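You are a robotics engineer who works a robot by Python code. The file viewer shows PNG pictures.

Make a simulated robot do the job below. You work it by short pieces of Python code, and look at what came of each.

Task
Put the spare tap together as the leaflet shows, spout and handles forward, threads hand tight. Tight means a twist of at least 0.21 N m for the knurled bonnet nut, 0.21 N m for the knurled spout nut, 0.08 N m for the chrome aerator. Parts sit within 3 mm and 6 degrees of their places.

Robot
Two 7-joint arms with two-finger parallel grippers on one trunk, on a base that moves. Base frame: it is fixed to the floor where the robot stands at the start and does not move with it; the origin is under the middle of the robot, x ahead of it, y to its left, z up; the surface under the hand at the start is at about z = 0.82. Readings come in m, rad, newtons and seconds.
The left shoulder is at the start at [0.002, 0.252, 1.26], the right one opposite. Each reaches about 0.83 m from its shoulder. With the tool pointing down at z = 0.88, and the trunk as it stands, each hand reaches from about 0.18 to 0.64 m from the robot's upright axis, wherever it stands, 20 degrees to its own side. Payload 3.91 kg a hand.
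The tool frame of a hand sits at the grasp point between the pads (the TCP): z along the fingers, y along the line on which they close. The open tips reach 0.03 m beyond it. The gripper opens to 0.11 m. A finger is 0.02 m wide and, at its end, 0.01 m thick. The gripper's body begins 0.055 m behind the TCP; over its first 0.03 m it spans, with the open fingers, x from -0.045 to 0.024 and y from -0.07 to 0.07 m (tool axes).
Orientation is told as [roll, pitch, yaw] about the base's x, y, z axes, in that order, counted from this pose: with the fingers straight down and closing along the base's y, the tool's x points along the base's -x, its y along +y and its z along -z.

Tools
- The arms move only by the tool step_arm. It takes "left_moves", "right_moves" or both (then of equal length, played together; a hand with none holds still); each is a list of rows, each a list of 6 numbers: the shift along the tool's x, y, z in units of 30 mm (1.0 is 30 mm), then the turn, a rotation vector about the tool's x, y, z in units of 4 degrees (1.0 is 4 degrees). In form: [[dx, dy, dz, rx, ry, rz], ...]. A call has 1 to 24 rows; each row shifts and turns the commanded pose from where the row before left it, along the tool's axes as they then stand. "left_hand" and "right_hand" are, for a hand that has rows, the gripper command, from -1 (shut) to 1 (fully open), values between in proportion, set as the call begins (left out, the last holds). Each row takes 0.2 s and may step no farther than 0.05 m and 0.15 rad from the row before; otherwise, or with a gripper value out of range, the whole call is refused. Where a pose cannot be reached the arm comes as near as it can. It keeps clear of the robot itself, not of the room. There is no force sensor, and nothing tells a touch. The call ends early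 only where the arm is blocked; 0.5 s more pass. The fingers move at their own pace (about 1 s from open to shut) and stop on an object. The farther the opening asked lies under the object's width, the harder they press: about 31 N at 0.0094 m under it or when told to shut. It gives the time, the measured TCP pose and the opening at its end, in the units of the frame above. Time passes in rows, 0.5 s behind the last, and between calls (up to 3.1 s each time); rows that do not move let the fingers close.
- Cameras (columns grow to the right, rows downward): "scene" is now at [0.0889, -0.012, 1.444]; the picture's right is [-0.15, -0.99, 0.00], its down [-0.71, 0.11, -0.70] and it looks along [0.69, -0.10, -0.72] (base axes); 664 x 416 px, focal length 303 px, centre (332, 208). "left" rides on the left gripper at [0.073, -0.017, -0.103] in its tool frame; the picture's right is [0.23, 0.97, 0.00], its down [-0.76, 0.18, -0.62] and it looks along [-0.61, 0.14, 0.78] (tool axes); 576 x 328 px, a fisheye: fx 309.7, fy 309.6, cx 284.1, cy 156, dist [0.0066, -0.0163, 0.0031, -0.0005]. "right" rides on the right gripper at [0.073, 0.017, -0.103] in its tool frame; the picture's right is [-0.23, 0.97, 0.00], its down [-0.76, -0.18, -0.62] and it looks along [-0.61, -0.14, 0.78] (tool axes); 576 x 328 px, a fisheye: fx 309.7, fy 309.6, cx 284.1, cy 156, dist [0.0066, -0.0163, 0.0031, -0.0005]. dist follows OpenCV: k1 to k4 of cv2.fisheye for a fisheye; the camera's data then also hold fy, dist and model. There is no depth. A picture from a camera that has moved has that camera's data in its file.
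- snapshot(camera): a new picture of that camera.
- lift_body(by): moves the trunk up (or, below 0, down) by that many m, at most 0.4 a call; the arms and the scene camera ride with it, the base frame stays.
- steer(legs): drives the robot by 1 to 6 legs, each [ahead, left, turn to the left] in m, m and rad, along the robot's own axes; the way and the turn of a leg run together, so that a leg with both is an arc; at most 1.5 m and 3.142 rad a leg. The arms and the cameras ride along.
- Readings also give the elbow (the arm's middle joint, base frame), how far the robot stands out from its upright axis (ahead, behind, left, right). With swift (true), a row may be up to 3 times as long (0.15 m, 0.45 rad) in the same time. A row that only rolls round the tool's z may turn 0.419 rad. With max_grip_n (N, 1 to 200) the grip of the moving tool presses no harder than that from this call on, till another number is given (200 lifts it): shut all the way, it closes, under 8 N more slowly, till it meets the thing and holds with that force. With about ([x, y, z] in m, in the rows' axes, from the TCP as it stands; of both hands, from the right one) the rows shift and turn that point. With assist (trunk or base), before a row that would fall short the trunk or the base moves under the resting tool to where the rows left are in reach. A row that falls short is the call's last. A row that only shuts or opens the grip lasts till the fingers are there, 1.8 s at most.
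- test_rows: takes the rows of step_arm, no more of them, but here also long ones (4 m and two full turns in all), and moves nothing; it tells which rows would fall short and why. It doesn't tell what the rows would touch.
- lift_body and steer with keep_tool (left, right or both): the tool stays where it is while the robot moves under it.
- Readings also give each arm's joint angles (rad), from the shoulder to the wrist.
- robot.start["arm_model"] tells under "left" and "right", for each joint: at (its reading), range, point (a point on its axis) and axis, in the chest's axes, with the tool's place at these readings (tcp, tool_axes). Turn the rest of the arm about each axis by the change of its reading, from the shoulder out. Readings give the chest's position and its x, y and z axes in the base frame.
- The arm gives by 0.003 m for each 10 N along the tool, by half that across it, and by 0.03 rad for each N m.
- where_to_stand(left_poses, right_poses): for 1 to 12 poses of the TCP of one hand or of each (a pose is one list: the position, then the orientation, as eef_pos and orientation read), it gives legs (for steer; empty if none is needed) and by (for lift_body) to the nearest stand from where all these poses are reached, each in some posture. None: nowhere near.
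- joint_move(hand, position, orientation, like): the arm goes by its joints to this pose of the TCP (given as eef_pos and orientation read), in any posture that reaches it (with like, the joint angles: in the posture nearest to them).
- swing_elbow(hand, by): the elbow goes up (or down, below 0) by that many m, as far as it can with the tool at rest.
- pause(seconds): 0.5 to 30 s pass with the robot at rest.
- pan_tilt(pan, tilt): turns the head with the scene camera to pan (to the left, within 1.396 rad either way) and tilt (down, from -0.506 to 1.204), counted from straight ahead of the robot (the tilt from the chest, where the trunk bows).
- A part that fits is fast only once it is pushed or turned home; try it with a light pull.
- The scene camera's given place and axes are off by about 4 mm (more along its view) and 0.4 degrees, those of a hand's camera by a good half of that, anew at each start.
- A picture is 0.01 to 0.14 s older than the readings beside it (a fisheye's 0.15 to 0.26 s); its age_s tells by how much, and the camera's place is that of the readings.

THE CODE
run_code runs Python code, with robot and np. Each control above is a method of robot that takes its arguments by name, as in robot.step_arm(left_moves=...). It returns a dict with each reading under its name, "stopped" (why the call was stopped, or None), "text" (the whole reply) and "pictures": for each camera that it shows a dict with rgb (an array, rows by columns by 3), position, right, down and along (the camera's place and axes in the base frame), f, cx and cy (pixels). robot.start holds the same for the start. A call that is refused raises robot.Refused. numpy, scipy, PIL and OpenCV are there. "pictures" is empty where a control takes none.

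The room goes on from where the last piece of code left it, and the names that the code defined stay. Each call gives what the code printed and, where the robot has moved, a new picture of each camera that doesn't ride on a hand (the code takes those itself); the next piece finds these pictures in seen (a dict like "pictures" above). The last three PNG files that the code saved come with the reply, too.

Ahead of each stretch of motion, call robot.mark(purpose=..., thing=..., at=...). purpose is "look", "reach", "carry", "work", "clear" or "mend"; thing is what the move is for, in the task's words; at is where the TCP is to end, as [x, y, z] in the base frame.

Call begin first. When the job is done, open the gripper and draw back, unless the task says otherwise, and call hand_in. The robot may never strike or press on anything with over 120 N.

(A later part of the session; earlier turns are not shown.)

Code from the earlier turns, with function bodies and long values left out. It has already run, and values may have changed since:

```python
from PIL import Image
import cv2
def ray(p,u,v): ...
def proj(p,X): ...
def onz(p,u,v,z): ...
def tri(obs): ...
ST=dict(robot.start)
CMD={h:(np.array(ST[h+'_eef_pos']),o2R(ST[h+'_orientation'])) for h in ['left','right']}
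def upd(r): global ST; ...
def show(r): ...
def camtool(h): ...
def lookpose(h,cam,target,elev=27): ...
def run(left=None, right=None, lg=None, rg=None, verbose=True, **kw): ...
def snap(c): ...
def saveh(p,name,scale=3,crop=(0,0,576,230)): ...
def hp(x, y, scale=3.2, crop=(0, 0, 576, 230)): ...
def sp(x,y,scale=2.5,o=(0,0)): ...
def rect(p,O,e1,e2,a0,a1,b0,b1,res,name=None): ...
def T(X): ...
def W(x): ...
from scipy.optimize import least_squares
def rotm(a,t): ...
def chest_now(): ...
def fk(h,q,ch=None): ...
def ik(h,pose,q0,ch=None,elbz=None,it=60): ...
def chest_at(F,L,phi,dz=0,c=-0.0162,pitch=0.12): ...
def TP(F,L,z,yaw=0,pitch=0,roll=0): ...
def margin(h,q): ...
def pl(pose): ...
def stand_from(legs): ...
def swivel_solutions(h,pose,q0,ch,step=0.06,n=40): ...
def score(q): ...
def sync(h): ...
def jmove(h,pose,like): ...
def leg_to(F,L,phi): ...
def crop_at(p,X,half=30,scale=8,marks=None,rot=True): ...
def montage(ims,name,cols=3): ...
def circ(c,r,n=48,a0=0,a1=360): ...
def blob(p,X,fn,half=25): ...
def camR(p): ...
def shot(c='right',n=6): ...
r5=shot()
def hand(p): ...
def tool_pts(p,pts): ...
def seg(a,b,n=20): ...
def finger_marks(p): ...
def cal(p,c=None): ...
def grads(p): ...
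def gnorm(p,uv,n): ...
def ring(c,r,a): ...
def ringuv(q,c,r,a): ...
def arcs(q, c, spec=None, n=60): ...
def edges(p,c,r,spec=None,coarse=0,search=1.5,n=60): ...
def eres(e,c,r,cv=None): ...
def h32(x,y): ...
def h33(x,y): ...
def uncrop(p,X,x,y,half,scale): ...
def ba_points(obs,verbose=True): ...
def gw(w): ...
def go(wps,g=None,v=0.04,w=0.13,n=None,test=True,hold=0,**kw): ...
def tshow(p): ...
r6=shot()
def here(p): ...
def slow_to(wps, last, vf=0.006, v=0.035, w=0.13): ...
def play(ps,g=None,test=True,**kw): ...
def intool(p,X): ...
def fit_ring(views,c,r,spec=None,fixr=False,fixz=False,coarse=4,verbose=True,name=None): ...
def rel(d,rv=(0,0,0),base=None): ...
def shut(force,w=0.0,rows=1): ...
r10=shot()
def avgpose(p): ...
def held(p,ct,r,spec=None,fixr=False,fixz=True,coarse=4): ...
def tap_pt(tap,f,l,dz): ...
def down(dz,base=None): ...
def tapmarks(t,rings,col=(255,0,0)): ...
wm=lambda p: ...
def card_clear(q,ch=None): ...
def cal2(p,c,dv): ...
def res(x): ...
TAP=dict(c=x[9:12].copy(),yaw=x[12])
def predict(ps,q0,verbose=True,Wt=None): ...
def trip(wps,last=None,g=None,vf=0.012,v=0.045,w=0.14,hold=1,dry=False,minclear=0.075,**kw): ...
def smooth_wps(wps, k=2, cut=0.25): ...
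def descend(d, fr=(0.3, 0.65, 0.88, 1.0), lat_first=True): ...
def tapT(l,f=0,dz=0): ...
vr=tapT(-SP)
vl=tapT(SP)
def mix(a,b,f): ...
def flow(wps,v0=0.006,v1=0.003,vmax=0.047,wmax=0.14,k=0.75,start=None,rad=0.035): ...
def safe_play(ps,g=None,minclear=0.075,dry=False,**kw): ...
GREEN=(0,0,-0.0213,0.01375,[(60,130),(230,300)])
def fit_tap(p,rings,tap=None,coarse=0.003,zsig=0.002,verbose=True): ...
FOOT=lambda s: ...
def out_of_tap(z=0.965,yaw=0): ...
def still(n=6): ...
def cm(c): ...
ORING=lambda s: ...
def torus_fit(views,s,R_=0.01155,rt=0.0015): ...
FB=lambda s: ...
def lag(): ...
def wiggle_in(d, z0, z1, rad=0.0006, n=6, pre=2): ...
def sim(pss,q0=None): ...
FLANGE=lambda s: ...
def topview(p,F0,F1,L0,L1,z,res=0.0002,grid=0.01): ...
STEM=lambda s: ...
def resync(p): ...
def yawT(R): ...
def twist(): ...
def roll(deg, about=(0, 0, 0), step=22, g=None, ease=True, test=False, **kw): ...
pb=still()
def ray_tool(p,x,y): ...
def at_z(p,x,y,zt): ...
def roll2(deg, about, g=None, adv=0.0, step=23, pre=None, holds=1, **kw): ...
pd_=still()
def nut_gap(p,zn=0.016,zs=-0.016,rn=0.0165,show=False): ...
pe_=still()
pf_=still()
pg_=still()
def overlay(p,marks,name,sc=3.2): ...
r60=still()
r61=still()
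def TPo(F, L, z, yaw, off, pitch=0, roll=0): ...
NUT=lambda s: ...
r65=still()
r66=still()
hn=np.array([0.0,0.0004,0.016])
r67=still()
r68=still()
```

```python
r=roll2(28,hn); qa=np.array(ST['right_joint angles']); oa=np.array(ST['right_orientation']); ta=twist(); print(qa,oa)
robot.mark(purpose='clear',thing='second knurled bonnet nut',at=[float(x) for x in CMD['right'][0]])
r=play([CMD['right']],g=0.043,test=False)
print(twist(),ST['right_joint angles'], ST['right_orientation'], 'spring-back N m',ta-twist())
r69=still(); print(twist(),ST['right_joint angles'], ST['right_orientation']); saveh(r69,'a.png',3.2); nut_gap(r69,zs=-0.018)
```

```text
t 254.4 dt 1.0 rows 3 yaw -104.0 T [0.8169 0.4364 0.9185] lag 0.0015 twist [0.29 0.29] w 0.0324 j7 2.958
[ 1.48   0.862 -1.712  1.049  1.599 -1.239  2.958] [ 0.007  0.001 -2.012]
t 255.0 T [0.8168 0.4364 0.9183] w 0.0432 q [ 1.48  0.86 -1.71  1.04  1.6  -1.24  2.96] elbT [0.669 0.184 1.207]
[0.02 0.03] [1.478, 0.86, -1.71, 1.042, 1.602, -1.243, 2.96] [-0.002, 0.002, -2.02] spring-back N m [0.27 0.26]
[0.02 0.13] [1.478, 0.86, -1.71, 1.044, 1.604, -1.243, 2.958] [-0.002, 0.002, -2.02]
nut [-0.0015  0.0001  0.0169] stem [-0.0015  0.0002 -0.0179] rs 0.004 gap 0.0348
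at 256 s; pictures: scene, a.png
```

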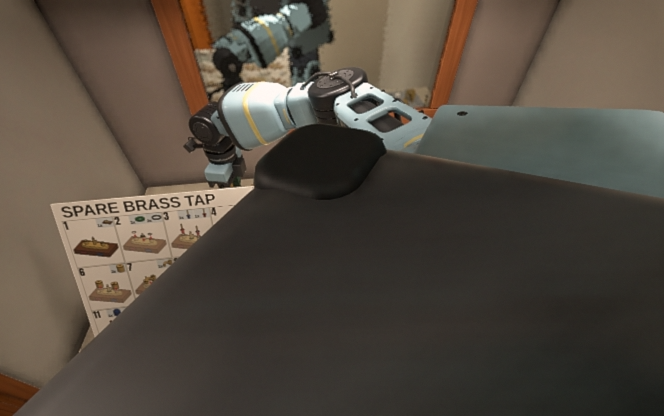

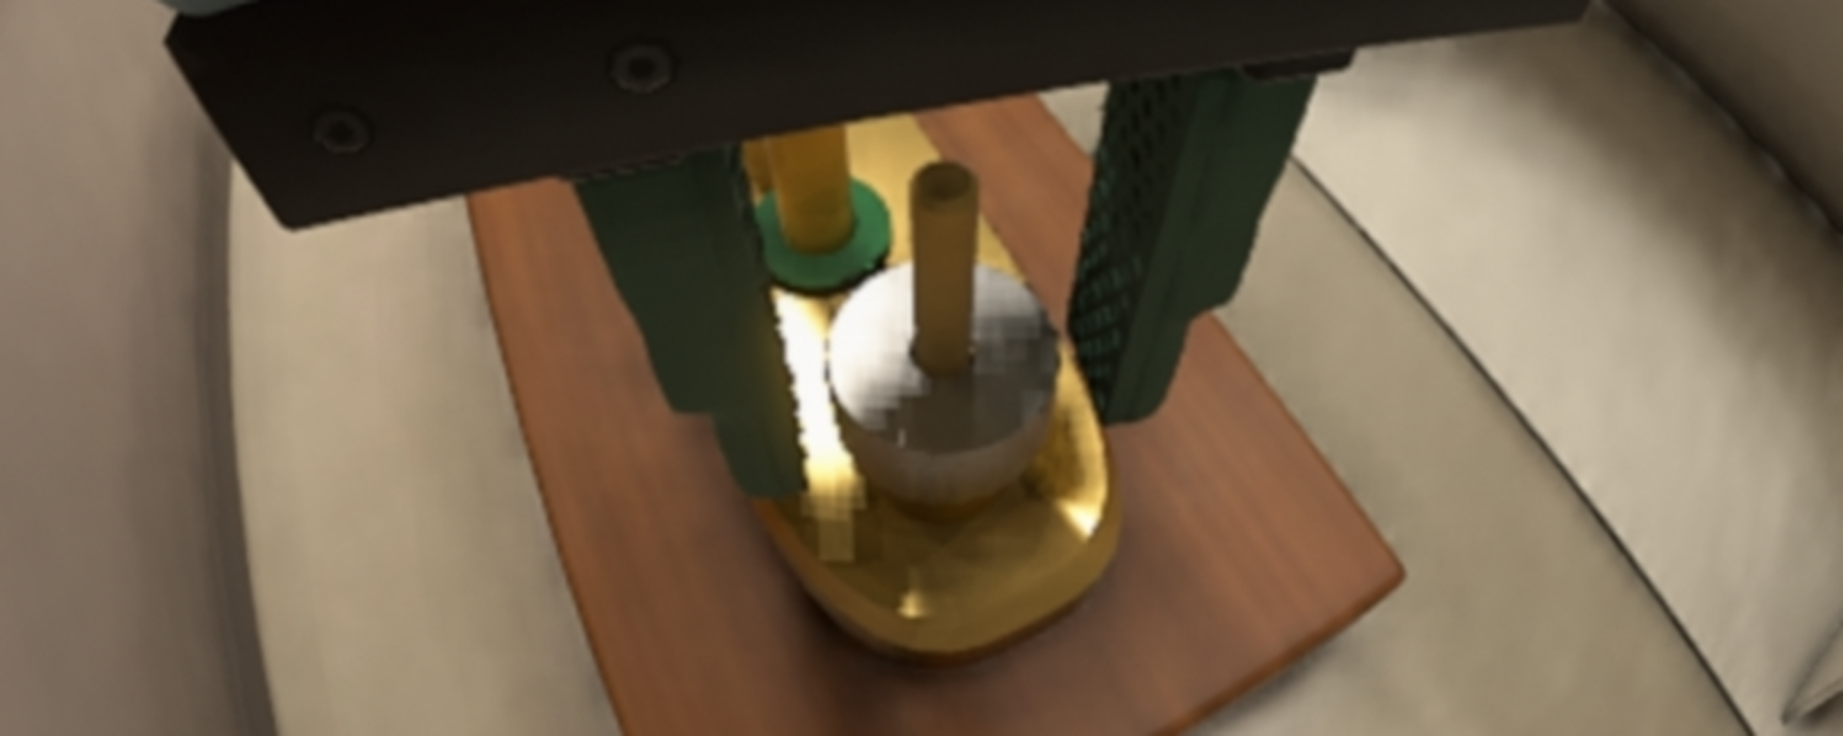

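```python
def nut_height(p,s,spec=[(-50,50),(100,160),(200,260)],rn=0.0163,extra=(),z0=0.0085,show=None):
    # axis of valve s from its stem top and foot; then the nut's top ring on that axis
    rings=[(0,0.051*s,0.0432,0.004,[(80,280)]),(0,0.051*s,-0.0245,0.0122,[(-40,40)])]+list(extra)
    t=fit_tap(p,rings,dict(c=TAP['c']+[0,0,0.0005],yaw=TAP['yaw']),coarse=0.002,zsig=0.0003,verbose=False)
    z=z0
    for it in range(3):
        e=edges(p,tap_pt(t,0,0.051*s,z),rn,spec,0,search=2 if it==0 else 1.2)
        so=least_squares(lambda x:eres(e,tap_pt(t,0,0.051*s,x[0]),x[1]),[z,rn],x_scale=0.001,loss='soft_l1',f_scale=0.3); z,r_=so.x
    print('tap',np.round(T(t['c']),4),'nut top dz',round(z,5),'r',round(r_,5),'rms',round(float(np.sqrt(np.mean(so.fun**2))),2))
    return crop_at(cal(p),tap_pt(t,0,0.051*s,0.015),65,4,tapmarks(t,rings)+[(circ(tap_pt(t,0,0.051*s,z),r_,36),(0,255,255))])
ims=[nut_height(p_,1,z0=z0) for p_,z0 in ((r65,0.012),(r67,0.0085),(r68,0.0085),(r69,0.0085))]+[nut_height(p_,-1,z0=z0) for p_,z0 in ((pb,0.012),(pd_,0.0105),(pe_,0.009),(pf_,0.0085),(pg_,0.0085))]
montage(ims,'a.png',3)
```

```text
tap [0.8184 0.3883 0.8962] nut top dz 0.01314 r 0.01602 rms 0.38
tap [0.8194 0.3873 0.8946] nut top dz 0.00986 r 0.01606 rms 0.34
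tap [0.8192 0.3882 0.8944] nut top dz 0.00929 r 0.01613 rms 0.39
tap [0.8193 0.3876 0.8946] nut top dz 0.00979 r 0.01595 rms 0.3
tap [0.8184 0.3886 0.8944] nut top dz 0.01279 r 0.01599 rms 0.39
tap [0.8183 0.3885 0.8948] nut top dz 0.01147 r 0.01595 rms 0.22
tap [0.8179 0.3882 0.8946] nut top dz 0.00985 r 0.01599 rms 0.32
tap [0.8174 0.3891 0.8944] nut top dz 0.00969 r 0.01609 rms 0.32
tap [0.8166 0.388  0.8945] nut top dz 0.0095 r 0.01623 rms 0.54
at 256 s; pictures: a.png
```

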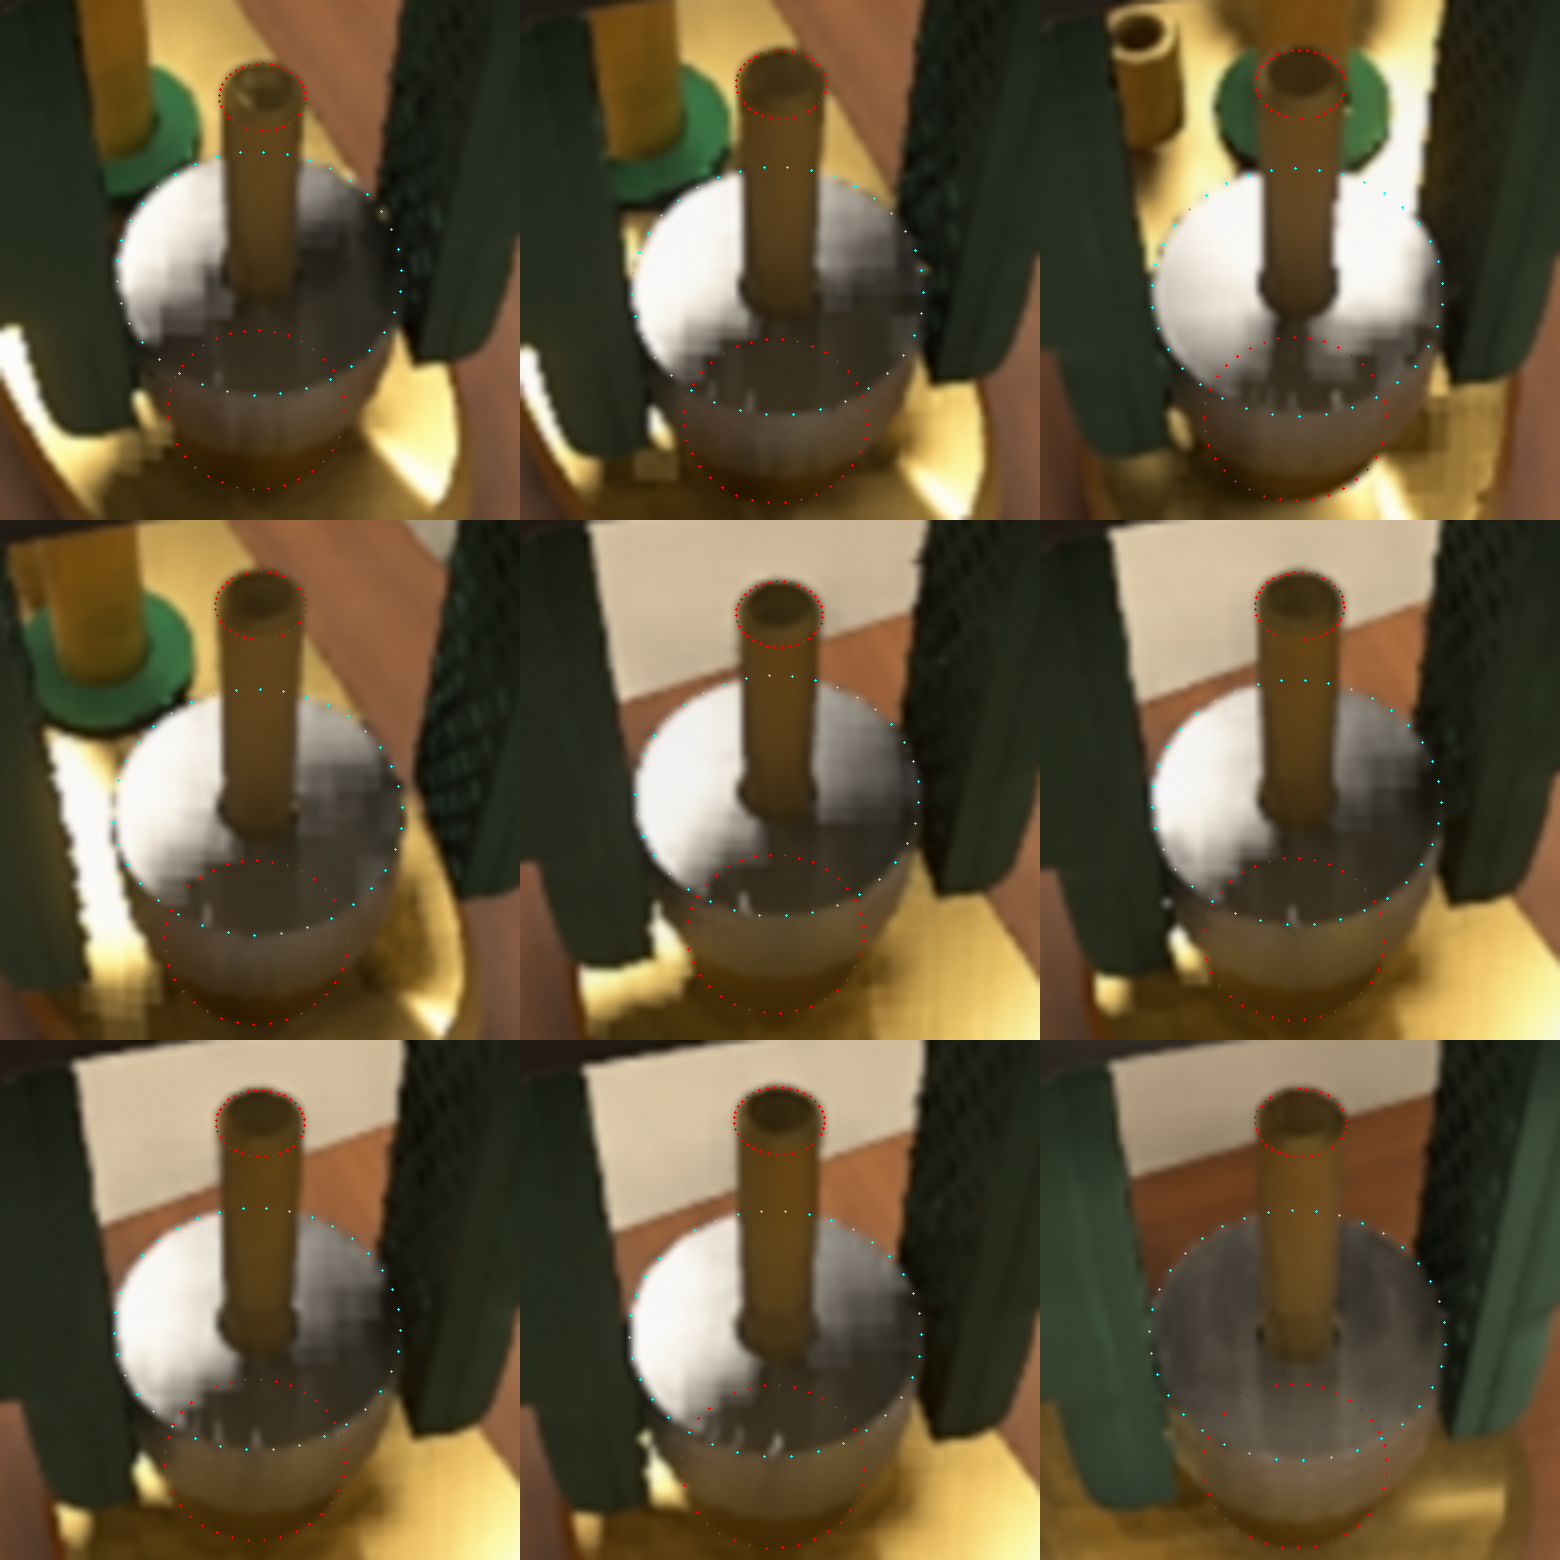

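```python
pics={k:v for k,v in globals().items() if isinstance(v,dict) and 'rgb' in v and v.get('model')=='fisheye' and 'tcp_read' in v}
def views_of(X,maxd=0.45,minm=15):
    out=[]
    for k,p in pics.items():
        try: q=cal(p)
        except Exception: continue
        d=X-np.array(q['position']); u,v=proj(q,X)
        if d@np.array(q['along'])>0 and minm<u<576-minm and minm<v<200 and np.linalg.norm(d)<maxd: out.append((round(float(np.linalg.norm(d)),3),k,int(u),int(v)))
    return sorted(out)
for nm,X in dict(B=(0.808,-0.223,0.866),A=(0.5657,-0.245,0.866),hub=(0.778,-0.169,0.867),aer=(0.745,-0.267,0.835),rod=(0.70,-0.24,0.93)).items(): print(nm,views_of(W(X)))
```

```text
B [(0.242, 'r6', 491, 171), (0.244, 'r60', 24, 146)]
A [(0.254, 'r10', 95, 63), (0.282, 'r5', 113, 35)]
hub [(0.162, 'r8', 496, 170), (0.163, 'r7', 494, 171), (0.164, 'r9', 495, 174), (0.169, 'r61', 22, 132), (0.194, 'r60', 57, 100), (0.195, 'r6', 461, 120), (0.343, 'r5', 262, 199)]
aer [(0.347, 'r10', 198, 197), (0.379, 'r5', 178, 172)]
rod []
at 256 s; pictures: none, as the robot has not moved
```

```python
def full(p,sc=1.6): return np.array(Image.fromarray(p['rgb']).resize((int(576*sc),int(328*sc)),Image.BICUBIC))[::-1,::-1]
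montage([full(pics[k]) for k in ('r5','r6','r7','r10','r60','r4')],'a.png',2)
for k in ('r5','r6','r7','r10','r60','r4'): print(k,np.round(T(hand(pics[k])[0]),3),round(yawT(hand(pics[k])[1])))
print(sorted(pics.keys()))
```

```text
Traceback (most recent call last):
  File "code137", line 2, in <module>
    montage([full(pics[k]) for k in ('r5','r6','r7','r10','r60','r4')],'a.png',2)
                  ~~~~^^^
KeyError: 'r4'
at 256 s; pictures: none, as the robot has not moved
```

```python
ks=('r5','r6','r7','r10','r60','r61')
montage([full(pics[k]) for k in ks],'a.png',2)
for k in ks: print(k,np.round(T(hand(pics[k])[0]),3),round(yawT(hand(pics[k])[1])))
print(sorted(pics.keys()))
```

```text
r5 [ 0.612 -0.11   0.999] 0
r6 [ 0.68  -0.125  0.904] -95
r7 [ 0.682 -0.126  0.857] -95
r10 [ 0.625 -0.117  0.961] -10
r60 [ 0.794 -0.043  0.895] 10
r61 [ 0.797 -0.045  0.859] 10
['p', 'p_', 'pa', 'pb', 'pc_', 'pd_', 'pe_', 'pf_', 'pg_', 'r10', 'r11', 'r12', 'r13', 'r14', 'r15', 'r16', 'r17', 'r18', 'r19', 'r20', 'r21', 'r22', 'r23', 'r24', 'r25', 'r26', 'r27', 'r28', 'r29', 'r30', 'r31', 'r32', 'r33', 'r34', 'r35', 'r36', 'r37', 'r38', 'r39', 'r40', 'r41', 'r42', 'r43', 'r44', 'r45', 'r46', 'r47', 'r48', 'r49', 'r5', 'r50', 'r51', 'r52', 'r53', 'r54', 'r55', 'r56', 'r6', 'r60', 'r61', 'r62', 'r63', 'r64', 'r65', 'r66', 'r67', 'r68', 'r69', 'r7', 'r8', 'r9']
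at 256 s; pictures: a.png
```

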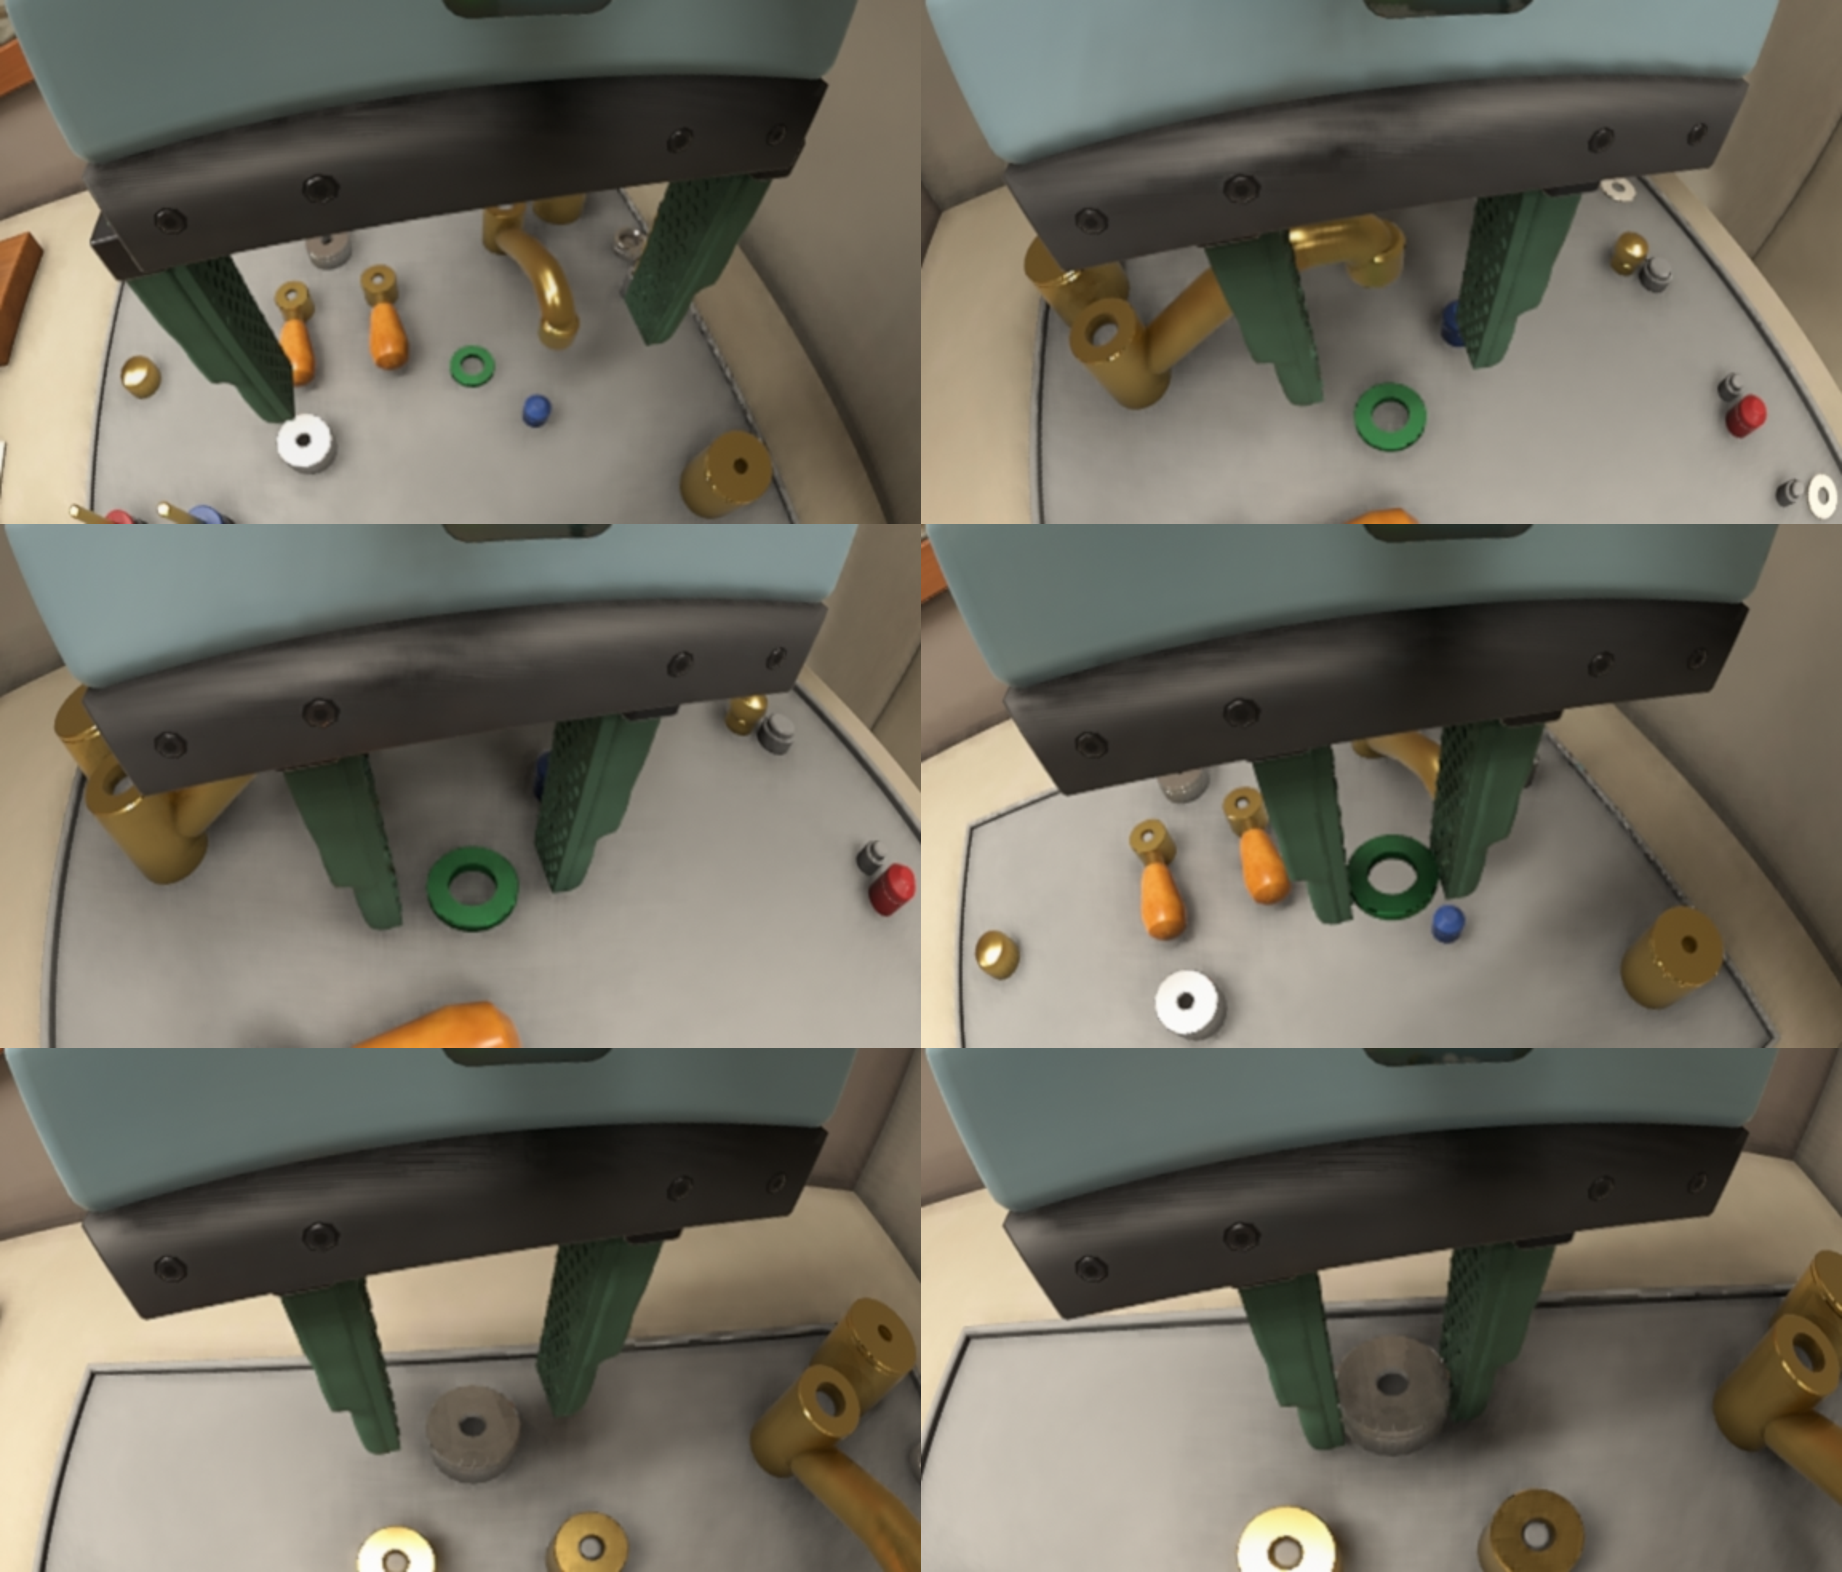

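```python
def f16(x,y): return (575.5-(x+0.5)/1.6+0.0,327.5-(y+0.5)/1.6+0.0)
def tri16(obs):
    X,e=tri([(cal(pics[k]),*f16(x,y)) for k,x,y in obs]); print(np.round(T(X),4),e); return X
hubX=tri16([('r6',1102-921,331),('r60',829,1400-1048),('r61',1808-921,1351-1048)])
AX=tri16([('r5',740,465),('r10',1689-921,944-524)])
hubc,hubr=fit_ring([r6,r60,r61],hubX,0.0135,[(-100,100)],coarse=2)
hubh,hubhr=fit_ring([r6,r60,r61],hubX,0.007,None,coarse=2)
Ac,Ar=fit_ring([r5,r10],AX,0.0195,[(80,280)],coarse=2)
BX=onz(cal(r60),*f16(885,1333-1048),Ac[2]); print(T(BX))
Bc,Br=fit_ring([r60],BX,Ar,[(80,280)],coarse=2,fixz=True)
ims=[crop_at(cal(p),X,40,6,[(circ(X,r_,36),(0,255,255)),(circ(X*[1,1,0]+[0,0,0.826],r_,36),(255,0,0))]) for p,X,r_ in ((r6,hubc,hubr),(r60,hubc,hubr),(r5,Ac,Ar),(r10,Ac,Ar),(r60,Bc,Br),(r6,Bc,Br))]
montage(ims,'a.png',3)
```

```text
[ 0.7781 -0.1662  0.8715] [array([2.7, 0.7]), array([-0.1, -2.9]), array([ 0.4, -0.2])]
[ 0.5663 -0.2474  0.8636] [array([ 0. , -0.1]), array([0. , 0.1])]
ring T [ 0.7783 -0.1683  0.8696] r 0.01451 rms [(0.49, 23), (0.78, 9), (0.44, 32)]
ring T [ 0.7767 -0.1648  0.873 ] r 0.00678 rms [(0.59, 44), (0.72, 12), (0.26, 60)]
ring T [ 0.5659 -0.2489  0.8615] r 0.02116 rms [(0.34, 30), (0.29, 33)]
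[ 0.8126 -0.234   0.8615]
ring T [ 0.8124 -0.2338  0.8615] r 0.02152 rms [(0.1, 33)]
at 256 s; pictures: a.png
```

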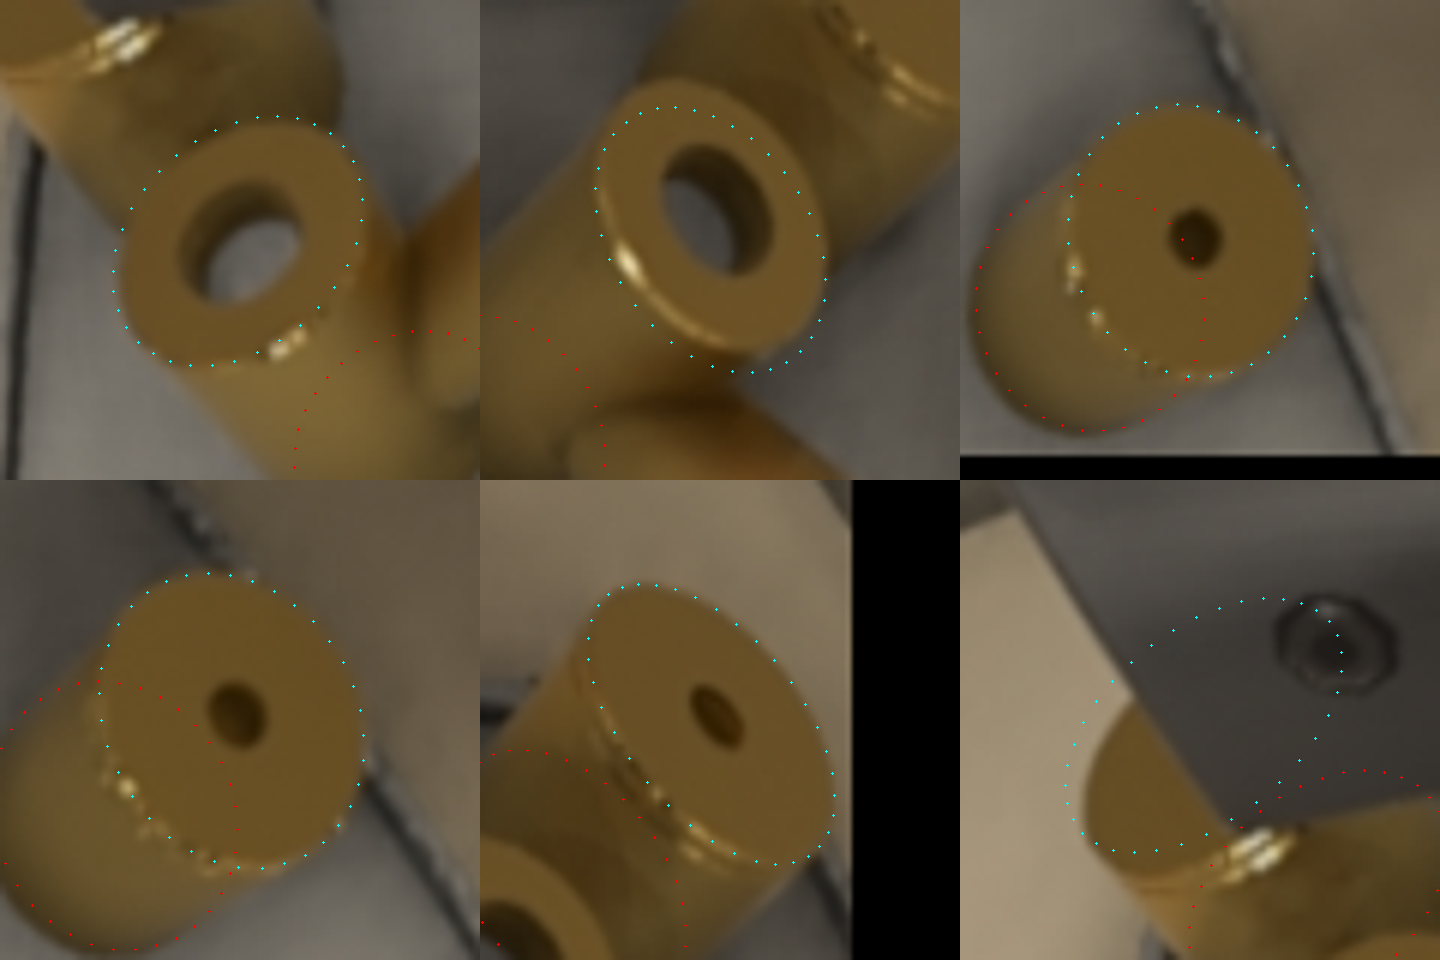

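```python
def to_mat(start,F,L,z,yaw,zexit=0.992,zmid=0.98,zover=None,via=(0.79,0.18)):
    c=T(start[0]); y0=yawT(start[1]); y0=y0+360*round((yaw-y0)/360)
    yy=lambda f:y0+(yaw-y0)*f
    return flow([TP(c[0],c[1],zexit,yy(0.08)),TP(via[0],via[1],zmid,yy(0.5)),TP(F,L,zover or z+0.035,yaw),TP(F,L,z,yaw)],start=start)
def to_tap(start,F,L,z,yaw,off=(0,0),zlift=0.94,zmid=0.99,zover=1.0,via=(0.80,0.18)):
    c=T(start[0]); y0=yawT(start[1]); y0=y0+360*round((yaw-y0)/360)
    yy=lambda f:y0+(yaw-y0)*f
    return flow([TP(c[0],c[1],zlift,yy(0.05)),TP(via[0],via[1],zmid,yy(0.5)),TPo(F,L,zover,yaw,off),TPo(F,L,z,yaw,off)],start=start)
def sim(legs,q=None,st=None):
    q=np.array(ST['right_joint angles']) if q is None else q; st=st or CMD['right']
    for kind,a,kw in legs:
        ps=(to_mat if kind=='mat' else to_tap)(st,*a,**kw); print(kind,a,len(ps),end=': '); out=predict(ps,q); q=out[-1][0]; st=ps[-1]
    return q,st
for yA in (-75,-20):
  print('B first, yA',yA)
  sim([('mat',(0.812,-0.230,0.872,-61),dict(zover=0.95)),('tap',(vl[0],vl[1],0.915,-70),{}),('mat',(0.566,-0.247,0.872,yA),dict(via=(0.76,0.15))),('tap',(vr[0],vr[1],0.915,-75),dict(via=(0.77,0.15)))])
```

```text
B first, yA -75
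mat (0.812, -0.23, 0.872, -61) 21: end q [ 2.1   1.95 -2.52  0.72  1.92 -1.09  0.78] elb [ 0.554 -0.125  1.195] min clear 0.116 at row 0 max j2 2.06 min margin [0.87 0.5  0.04 0.69 0.94 0.65 0.03] err 0.0
tap (np.float64(0.8165462735988795), np.float64(0.43944685794172483), 0.915, -70) 21: end q [ 1.46  0.86 -1.68  1.04  1.58 -1.25  2.37] elb [0.67  0.185 1.201] min clear 0.109 at row 20 max j2 2.05 min margin [0.92 0.52 0.09 0.71 0.94 0.62 0.58] err 0.0
mat (0.566, -0.247, 0.872, -75) 22: end q [ 1.5   2.55 -2.31  1.65  1.71 -0.72  1.25] elb [ 0.361 -0.204  1.289] min clear 0.113 at row 0 max j2 2.57 min margin [1.38 0.   0.26 0.46 1.14 0.63 0.51] err 0.0091
tap (np.float64(0.8177214045094693), np.float64(0.3374536274440934), 0.915, -75) 21: end q [ 1.13  1.14 -1.24  1.34  1.39 -1.34  2.45] elb [0.667 0.079 1.181] min clear 0.121 at row 20 max j2 2.57 min margin [1.48 0.   0.27 0.45 1.06 0.54 0.52] err 0.0058
B first, yA -20
mat (0.812, -0.23, 0.872, -61) 21: end q [ 2.1   1.95 -2.52  0.72  1.92 -1.09  0.78] elb [ 0.554 -0.125  1.195] min clear 0.116 at row 0 max j2 2.06 min margin [0.87 0.5  0.04 0.69 0.94 0.65 0.03] err 0.0
tap (np.float64(0.8165462735988795), np.float64(0.43944685794172483), 0.915, -70) 21: end q [ 1.46  0.86 -1.68  1.04  1.58 -1.25  2.37] elb [0.67  0.185 1.201] min clear 0.109 at row 20 max j2 2.05 min margin [0.92 0.52 0.09 0.71 0.94 0.62 0.58] err 0.0
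mat (0.566, -0.247, 0.872, -20) 22: end q [ 1.5   2.55 -2.31  1.65  1.71 -0.73  0.29] elb [ 0.361 -0.204  1.289] min clear 0.113 at row 0 max j2 2.57 min margin [1.38 0.   0.26 0.46 1.14 0.63 0.63] err 0.0086
tap (np.float64(0.8177214045094693), np.float64(0.3374536274440934), 0.915, -75) 21: end q [ 1.1   1.14 -1.2   1.34  1.38 -1.35  2.45] elb [0.666 0.079 1.177] min clear 0.12 at row 20 max j2 2.57 min margin [1.48 0.   0.27 0.45 1.06 0.53 0.54] err 0.0055
at 256 s; pictures: none, as the robot has not moved
```

```python
ps=to_mat(CMD['right'],0.812,-0.230,0.908,-61,zover=0.95); ps+=[ps[-1]]
print(np.array([np.r_[T(p[0]),yawT(p[1])] for p in ps]).round(3))
robot.mark(purpose='reach',thing='first brass sleeve',at=[float(x) for x in W([0.812,-0.230,0.872])])
safe_play(ps,g=0.056)
r70=still(); saveh(r70,'a.png',3.2)
c,r_=fit_ring([r70],W([0.812,-0.230,0.864]),0.021,[(70,290)],fixz=True,coarse=7); print(intool(r70,c))
```

```text
[[   0.816    0.437    0.923 -103.711]
 [   0.816    0.437    0.938 -103.028]
 [   0.816    0.429    0.971 -100.902]
 [   0.811    0.389    0.987  -97.316]
 [   0.807    0.344    0.987  -94.067]
 [   0.802    0.3      0.986  -90.918]
 [   0.798    0.255    0.983  -87.822]
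 [   0.794    0.211    0.981  -84.79 ]
 [   0.793    0.166    0.979  -81.987]
 [   0.794    0.121    0.976  -79.477]
 [   0.796    0.077    0.972  -77.088]
 [   0.798    0.032    0.969  -74.746]
 [   0.8     -0.012    0.966  -72.406]
 [   0.803   -0.057    0.963  -70.066]
 [   0.805   -0.102    0.959  -67.726]
 [   0.808   -0.146    0.956  -65.389]
 [   0.81    -0.191    0.95   -63.06 ]
 [   0.812   -0.225    0.935  -61.269]
 [   0.812   -0.23     0.919  -61.   ]
 [   0.812   -0.23     0.911  -61.   ]
 [   0.812   -0.23     0.908  -61.   ]
 [   0.812   -0.23     0.908  -61.   ]]
end q [ 1.89  1.98 -2.28  0.83  1.88 -1.14  0.84] elb [ 0.543 -0.139  1.219] min clear 0.116 at row 0 max j2 2.06 min margin [1.08 0.5  0.29 0.77 0.98 0.65 0.03] err 0.0
rows 22
t 260.1 T [ 0.8132 -0.2303  0.9107] w 0.0563 q [ 1.9   1.97 -2.28  0.82  1.87 -1.15  0.84] elbT [ 0.544 -0.136  1.219]
ring T [ 0.8072 -0.2276  0.864 ] r 0.02124 rms [(0.26, 31)]
[ 0.005  -0.0036  0.0455]
at 261 s; pictures: scene, a.png
```

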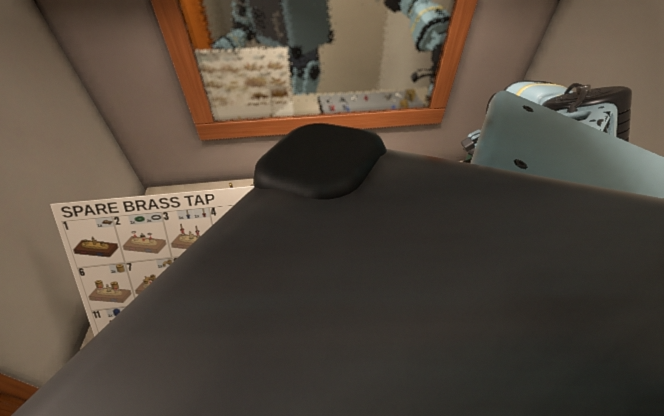

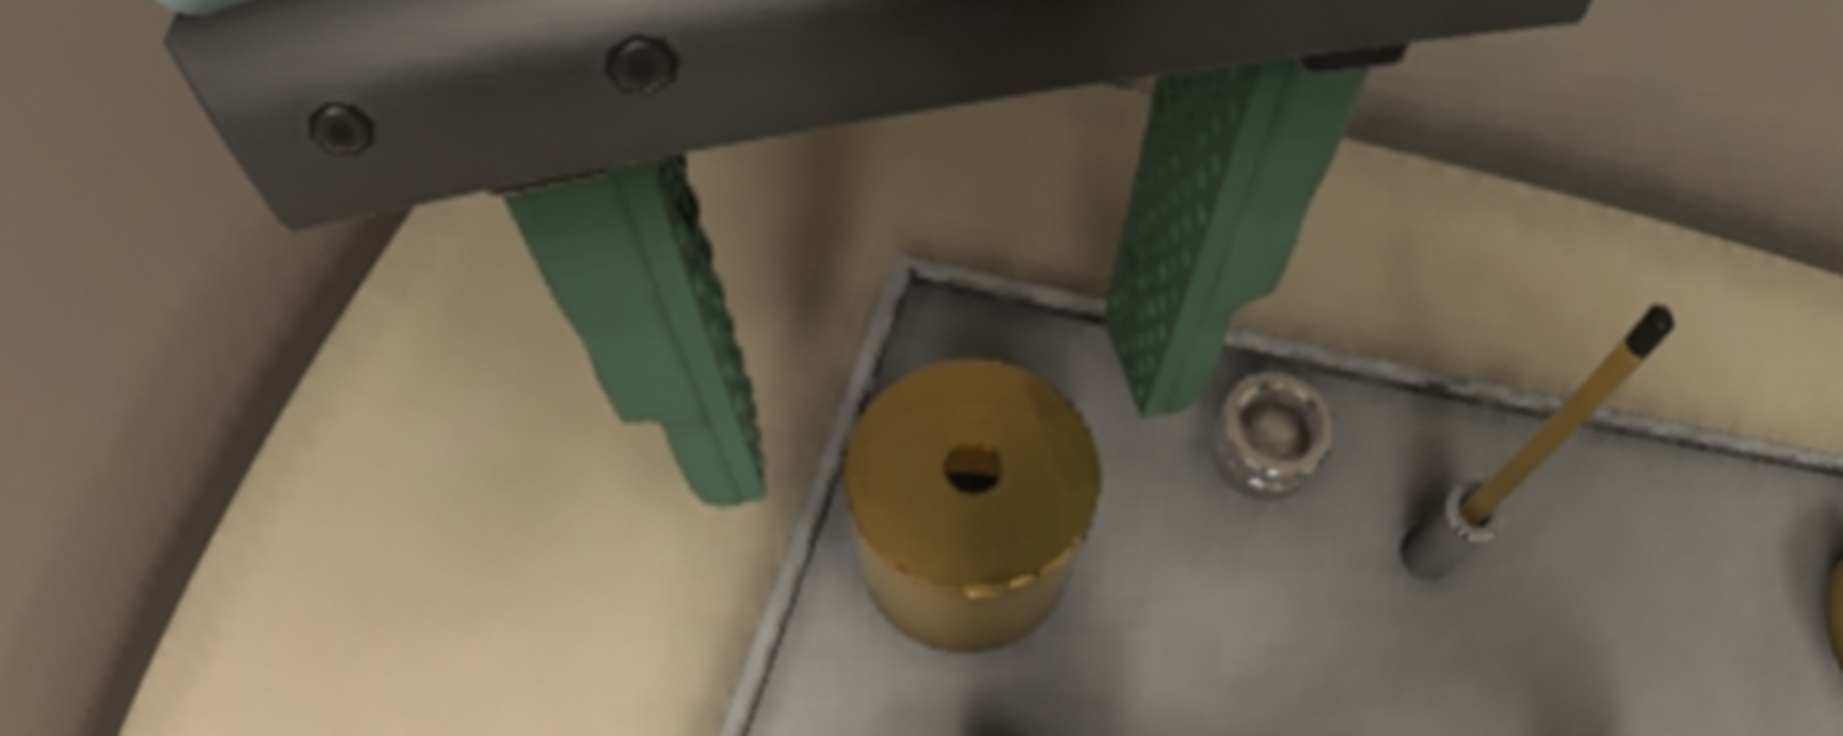

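```python
Bc,Br=fit_ring([r60,r70],c,0.021,[(80,280)],coarse=2); print(intool(r70,Bc))
q=cal(r70)
rodb=onz(q,*h32(1428,553),0.826); print('holder foot',T(rodb))
def on_vert(q,uv,X):
    o=np.array(q['position']); d=ray(q,*uv); s=((X[:2]-o[:2])@d[:2])/(d[:2]@d[:2]); return o+s*d
print('holder top',T(on_vert(q,h32(1473,512),rodb)),'rod top',T(on_vert(q,h32(1662,316),rodb)),'black start',T(on_vert(q,h32(1636,347),rodb)))
print('rod top in tool',intool(r70,on_vert(q,h32(1662,316),rodb)))
ac,ar=fit_ring([r70],onz(q,*h32(1275,425),0.838),0.011,[(70,290)],fixz=True,coarse=2)
montage([crop_at(q,ac,28,12,[(circ(ac,ar,36),(0,255,255)),(circ(ac*[1,1,0]+[0,0,0.826],ar,36),(255,0,0))]),crop_at(q,Bc,56,6,[(circ(Bc,Br,36),(0,255,255)),(circ(Bc*[1,1,0]+[0,0,0.826],Br,36),(255,0,0))])],'a.png')
```

```text
ring T [ 0.8072 -0.2252  0.8674] r 0.02143 rms [(0.48, 27), (0.49, 31)]
[ 0.0071 -0.0024  0.0421]
holder foot [ 0.7105 -0.2485  0.826 ]
holder top [ 0.7105 -0.2485  0.8477] rod top [ 0.7107 -0.2487  0.9151] black start [ 0.7106 -0.2486  0.9071]
rod top in tool [ 0.0333 -0.0984 -0.0052]
ring T [ 0.7517 -0.2672  0.838 ] r 0.01035 rms [(0.43, 35)]
at 261 s; pictures: a.png
```

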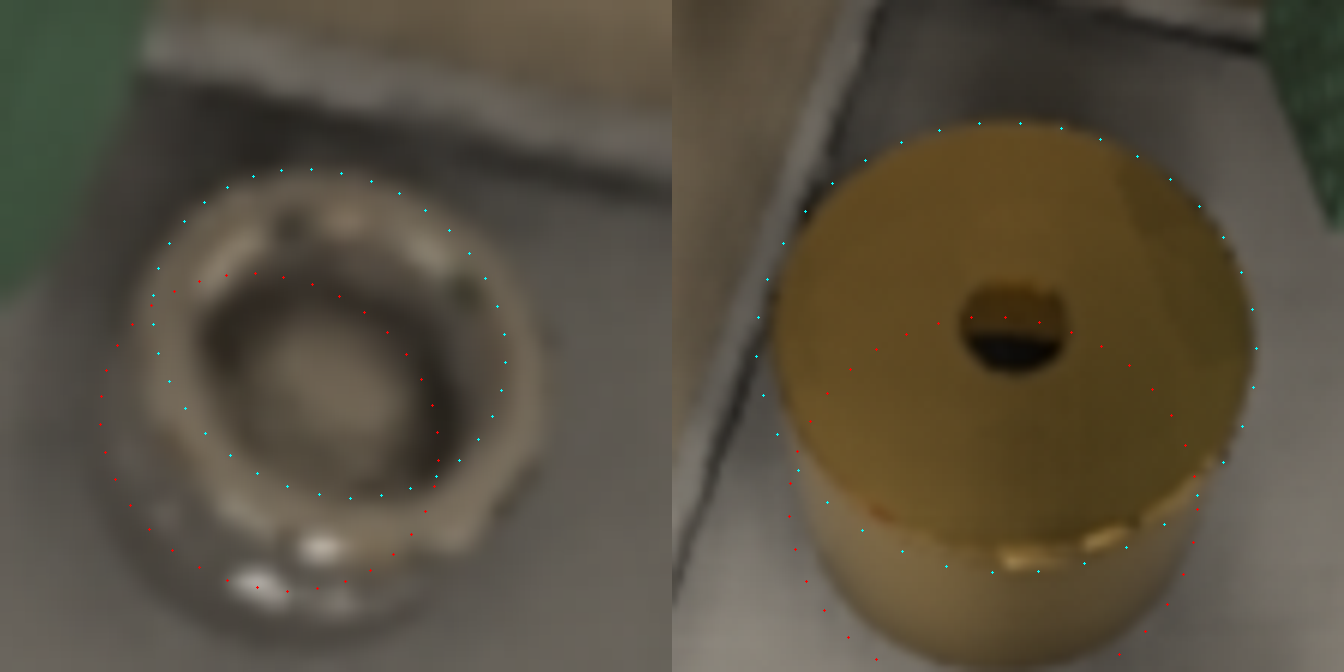

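```python
def fit_cyl(p,c,r,h,zb=None,top=[(70,290)],bot=[(-65,65)],fixr=False):
    # upright cylinder, c = top centre; with zb its foot lies at that height
    x=np.r_[c,r,h]
    for it in range(3):
        e1=edges(p,x[:3],x[3],top,0,search=2); e2=edges(p,x[:3]-[0,0,x[4]],x[3],bot,0,search=3 if it==0 else 1.5)
        f=lambda y:np.r_[eres(e1,y[:3],y[3]),eres(e2,y[:3]-[0,0,y[4]],y[3]),((y[2]-y[4]-zb)/1e-5 if zb else (y[2]-c[2])/0.01),(y[3]-r)/(1e-6 if fixr else 0.01)]
        so=least_squares(f,x,x_scale=0.001,loss='soft_l1',f_scale=0.3); x=so.x
    print('cyl top',np.round(T(x[:3]),4),'r',round(x[3],5),'h',round(x[4],4),'rms',round(float(np.sqrt(np.mean(so.fun**2))),2),'tool',intool(p,x[:3])); return x
xB=fit_cyl(r70,c,0.0212,0.038,zb=0.826)
```

```text
cyl top [ 0.8072 -0.2273  0.8645] r 0.02123 h 0.0385 rms 0.43 tool [ 0.0052 -0.0035  0.045 ]
at 261 s; pictures: none, as the robot has not moved
```

```python
ps=descend([0.0052,-0.0039,0.039]); play(ps+[ps[-1]]); shut(15)
r71=still(); saveh(r71,'a.png',3.2); print(lag())
h1=held(r71,[0,0.0004,0.006],0.0212,[(120,240),(-60,60)],fixr=True); h2=held(r71,h1[0],0.0045,coarse=2)
xB2=fit_cyl(r71,tool_pts(r71,h1[0]),0.0212,0.0385,zb=0.826,top=[(120,240),(-60,60)],bot=[(-45,45)],fixr=True)
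```

```text
t 261.8 T [ 0.8091 -0.2256  0.8687] w 0.0563 q [ 2.14  1.99 -2.47  0.76  1.78 -1.12  0.83] elbT [ 0.548 -0.128  1.188]
t 263.0 T [ 0.809  -0.2256  0.8688] w 0.0415 q [ 2.14  1.99 -2.47  0.76  1.79 -1.12  0.83] elbT [ 0.546 -0.13   1.188]
-6.941656699577248e-05
held [-0.0027 -0.0004  0.006 ] r 0.0212
held [-0.0024 -0.0003  0.006 ] r 0.00488
cyl top [ 0.8098 -0.2256  0.8651] r 0.0212 h 0.0391 rms 0.41 tool [-0.0008 -0.      0.0039]
at 264 s; pictures: scene, a.png
```

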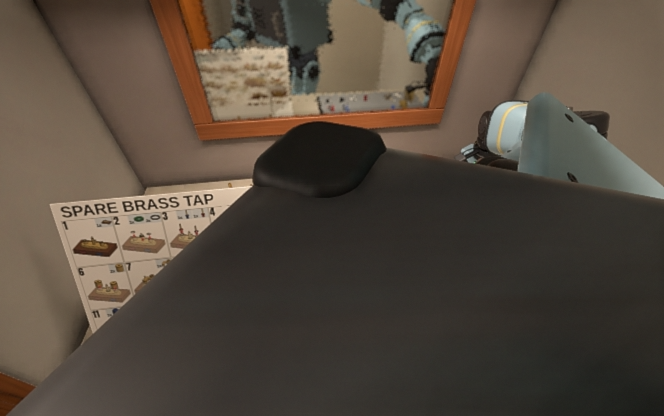

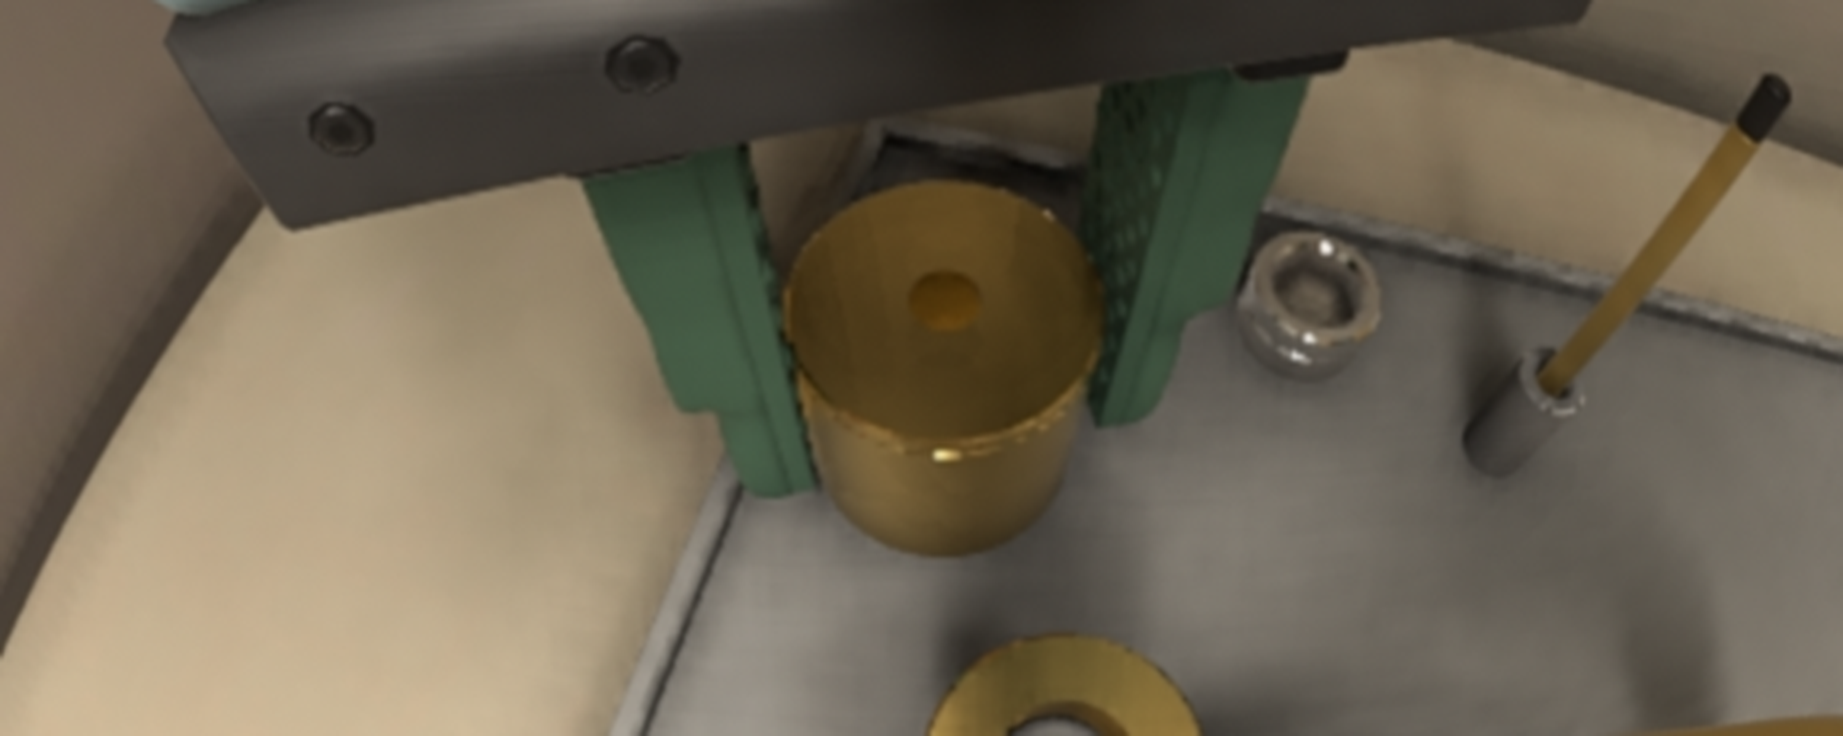

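```python
hs=np.array([-0.0008,0.0002,0.0039])
def preview(p,pose,rings,sc=1.6):
    # draw tap rings as they would show from 'pose' over picture p
    t,R=hand(p); q=cal(p); a=np.array(Image.fromarray(p['rgb']).resize((int(576*sc),int(328*sc)),Image.BICUBIC))
    for m,col in tapmarks(TAP,rings):
        X=t+((m-pose[0])@pose[1])@R.T
        for x,y in (proj(q,X).reshape(-1,2)+0.5)*sc-0.5:
            if np.isfinite(x) and abs(x)<1e4 and abs(y)<1e4: cv2.circle(a,(int(x),int(y)),1,col,-1)
    return a[::-1,::-1][150:]
STUD=(0,0,0.0322,0.0036,[(100,260)])
NUTT=lambda s:(0,0.051*s,0.0097,0.0161,[(-50,50),(100,160),(200,260)])
GUIDE=(0.027,0,-0.005,0.005,None)
ALL=[FOOT(1),FOOT(-1),GREEN,STUD,NUTT(1),NUTT(-1),STEM(1),STEM(-1),GUIDE]
montage([preview(r71,TPo(vl[0],vl[1],0.957,y,hs),ALL) for y in (-70,-35,-15,0,20,40)],'a.png',2)
```

```text
at 264 s; pictures: a.png
```

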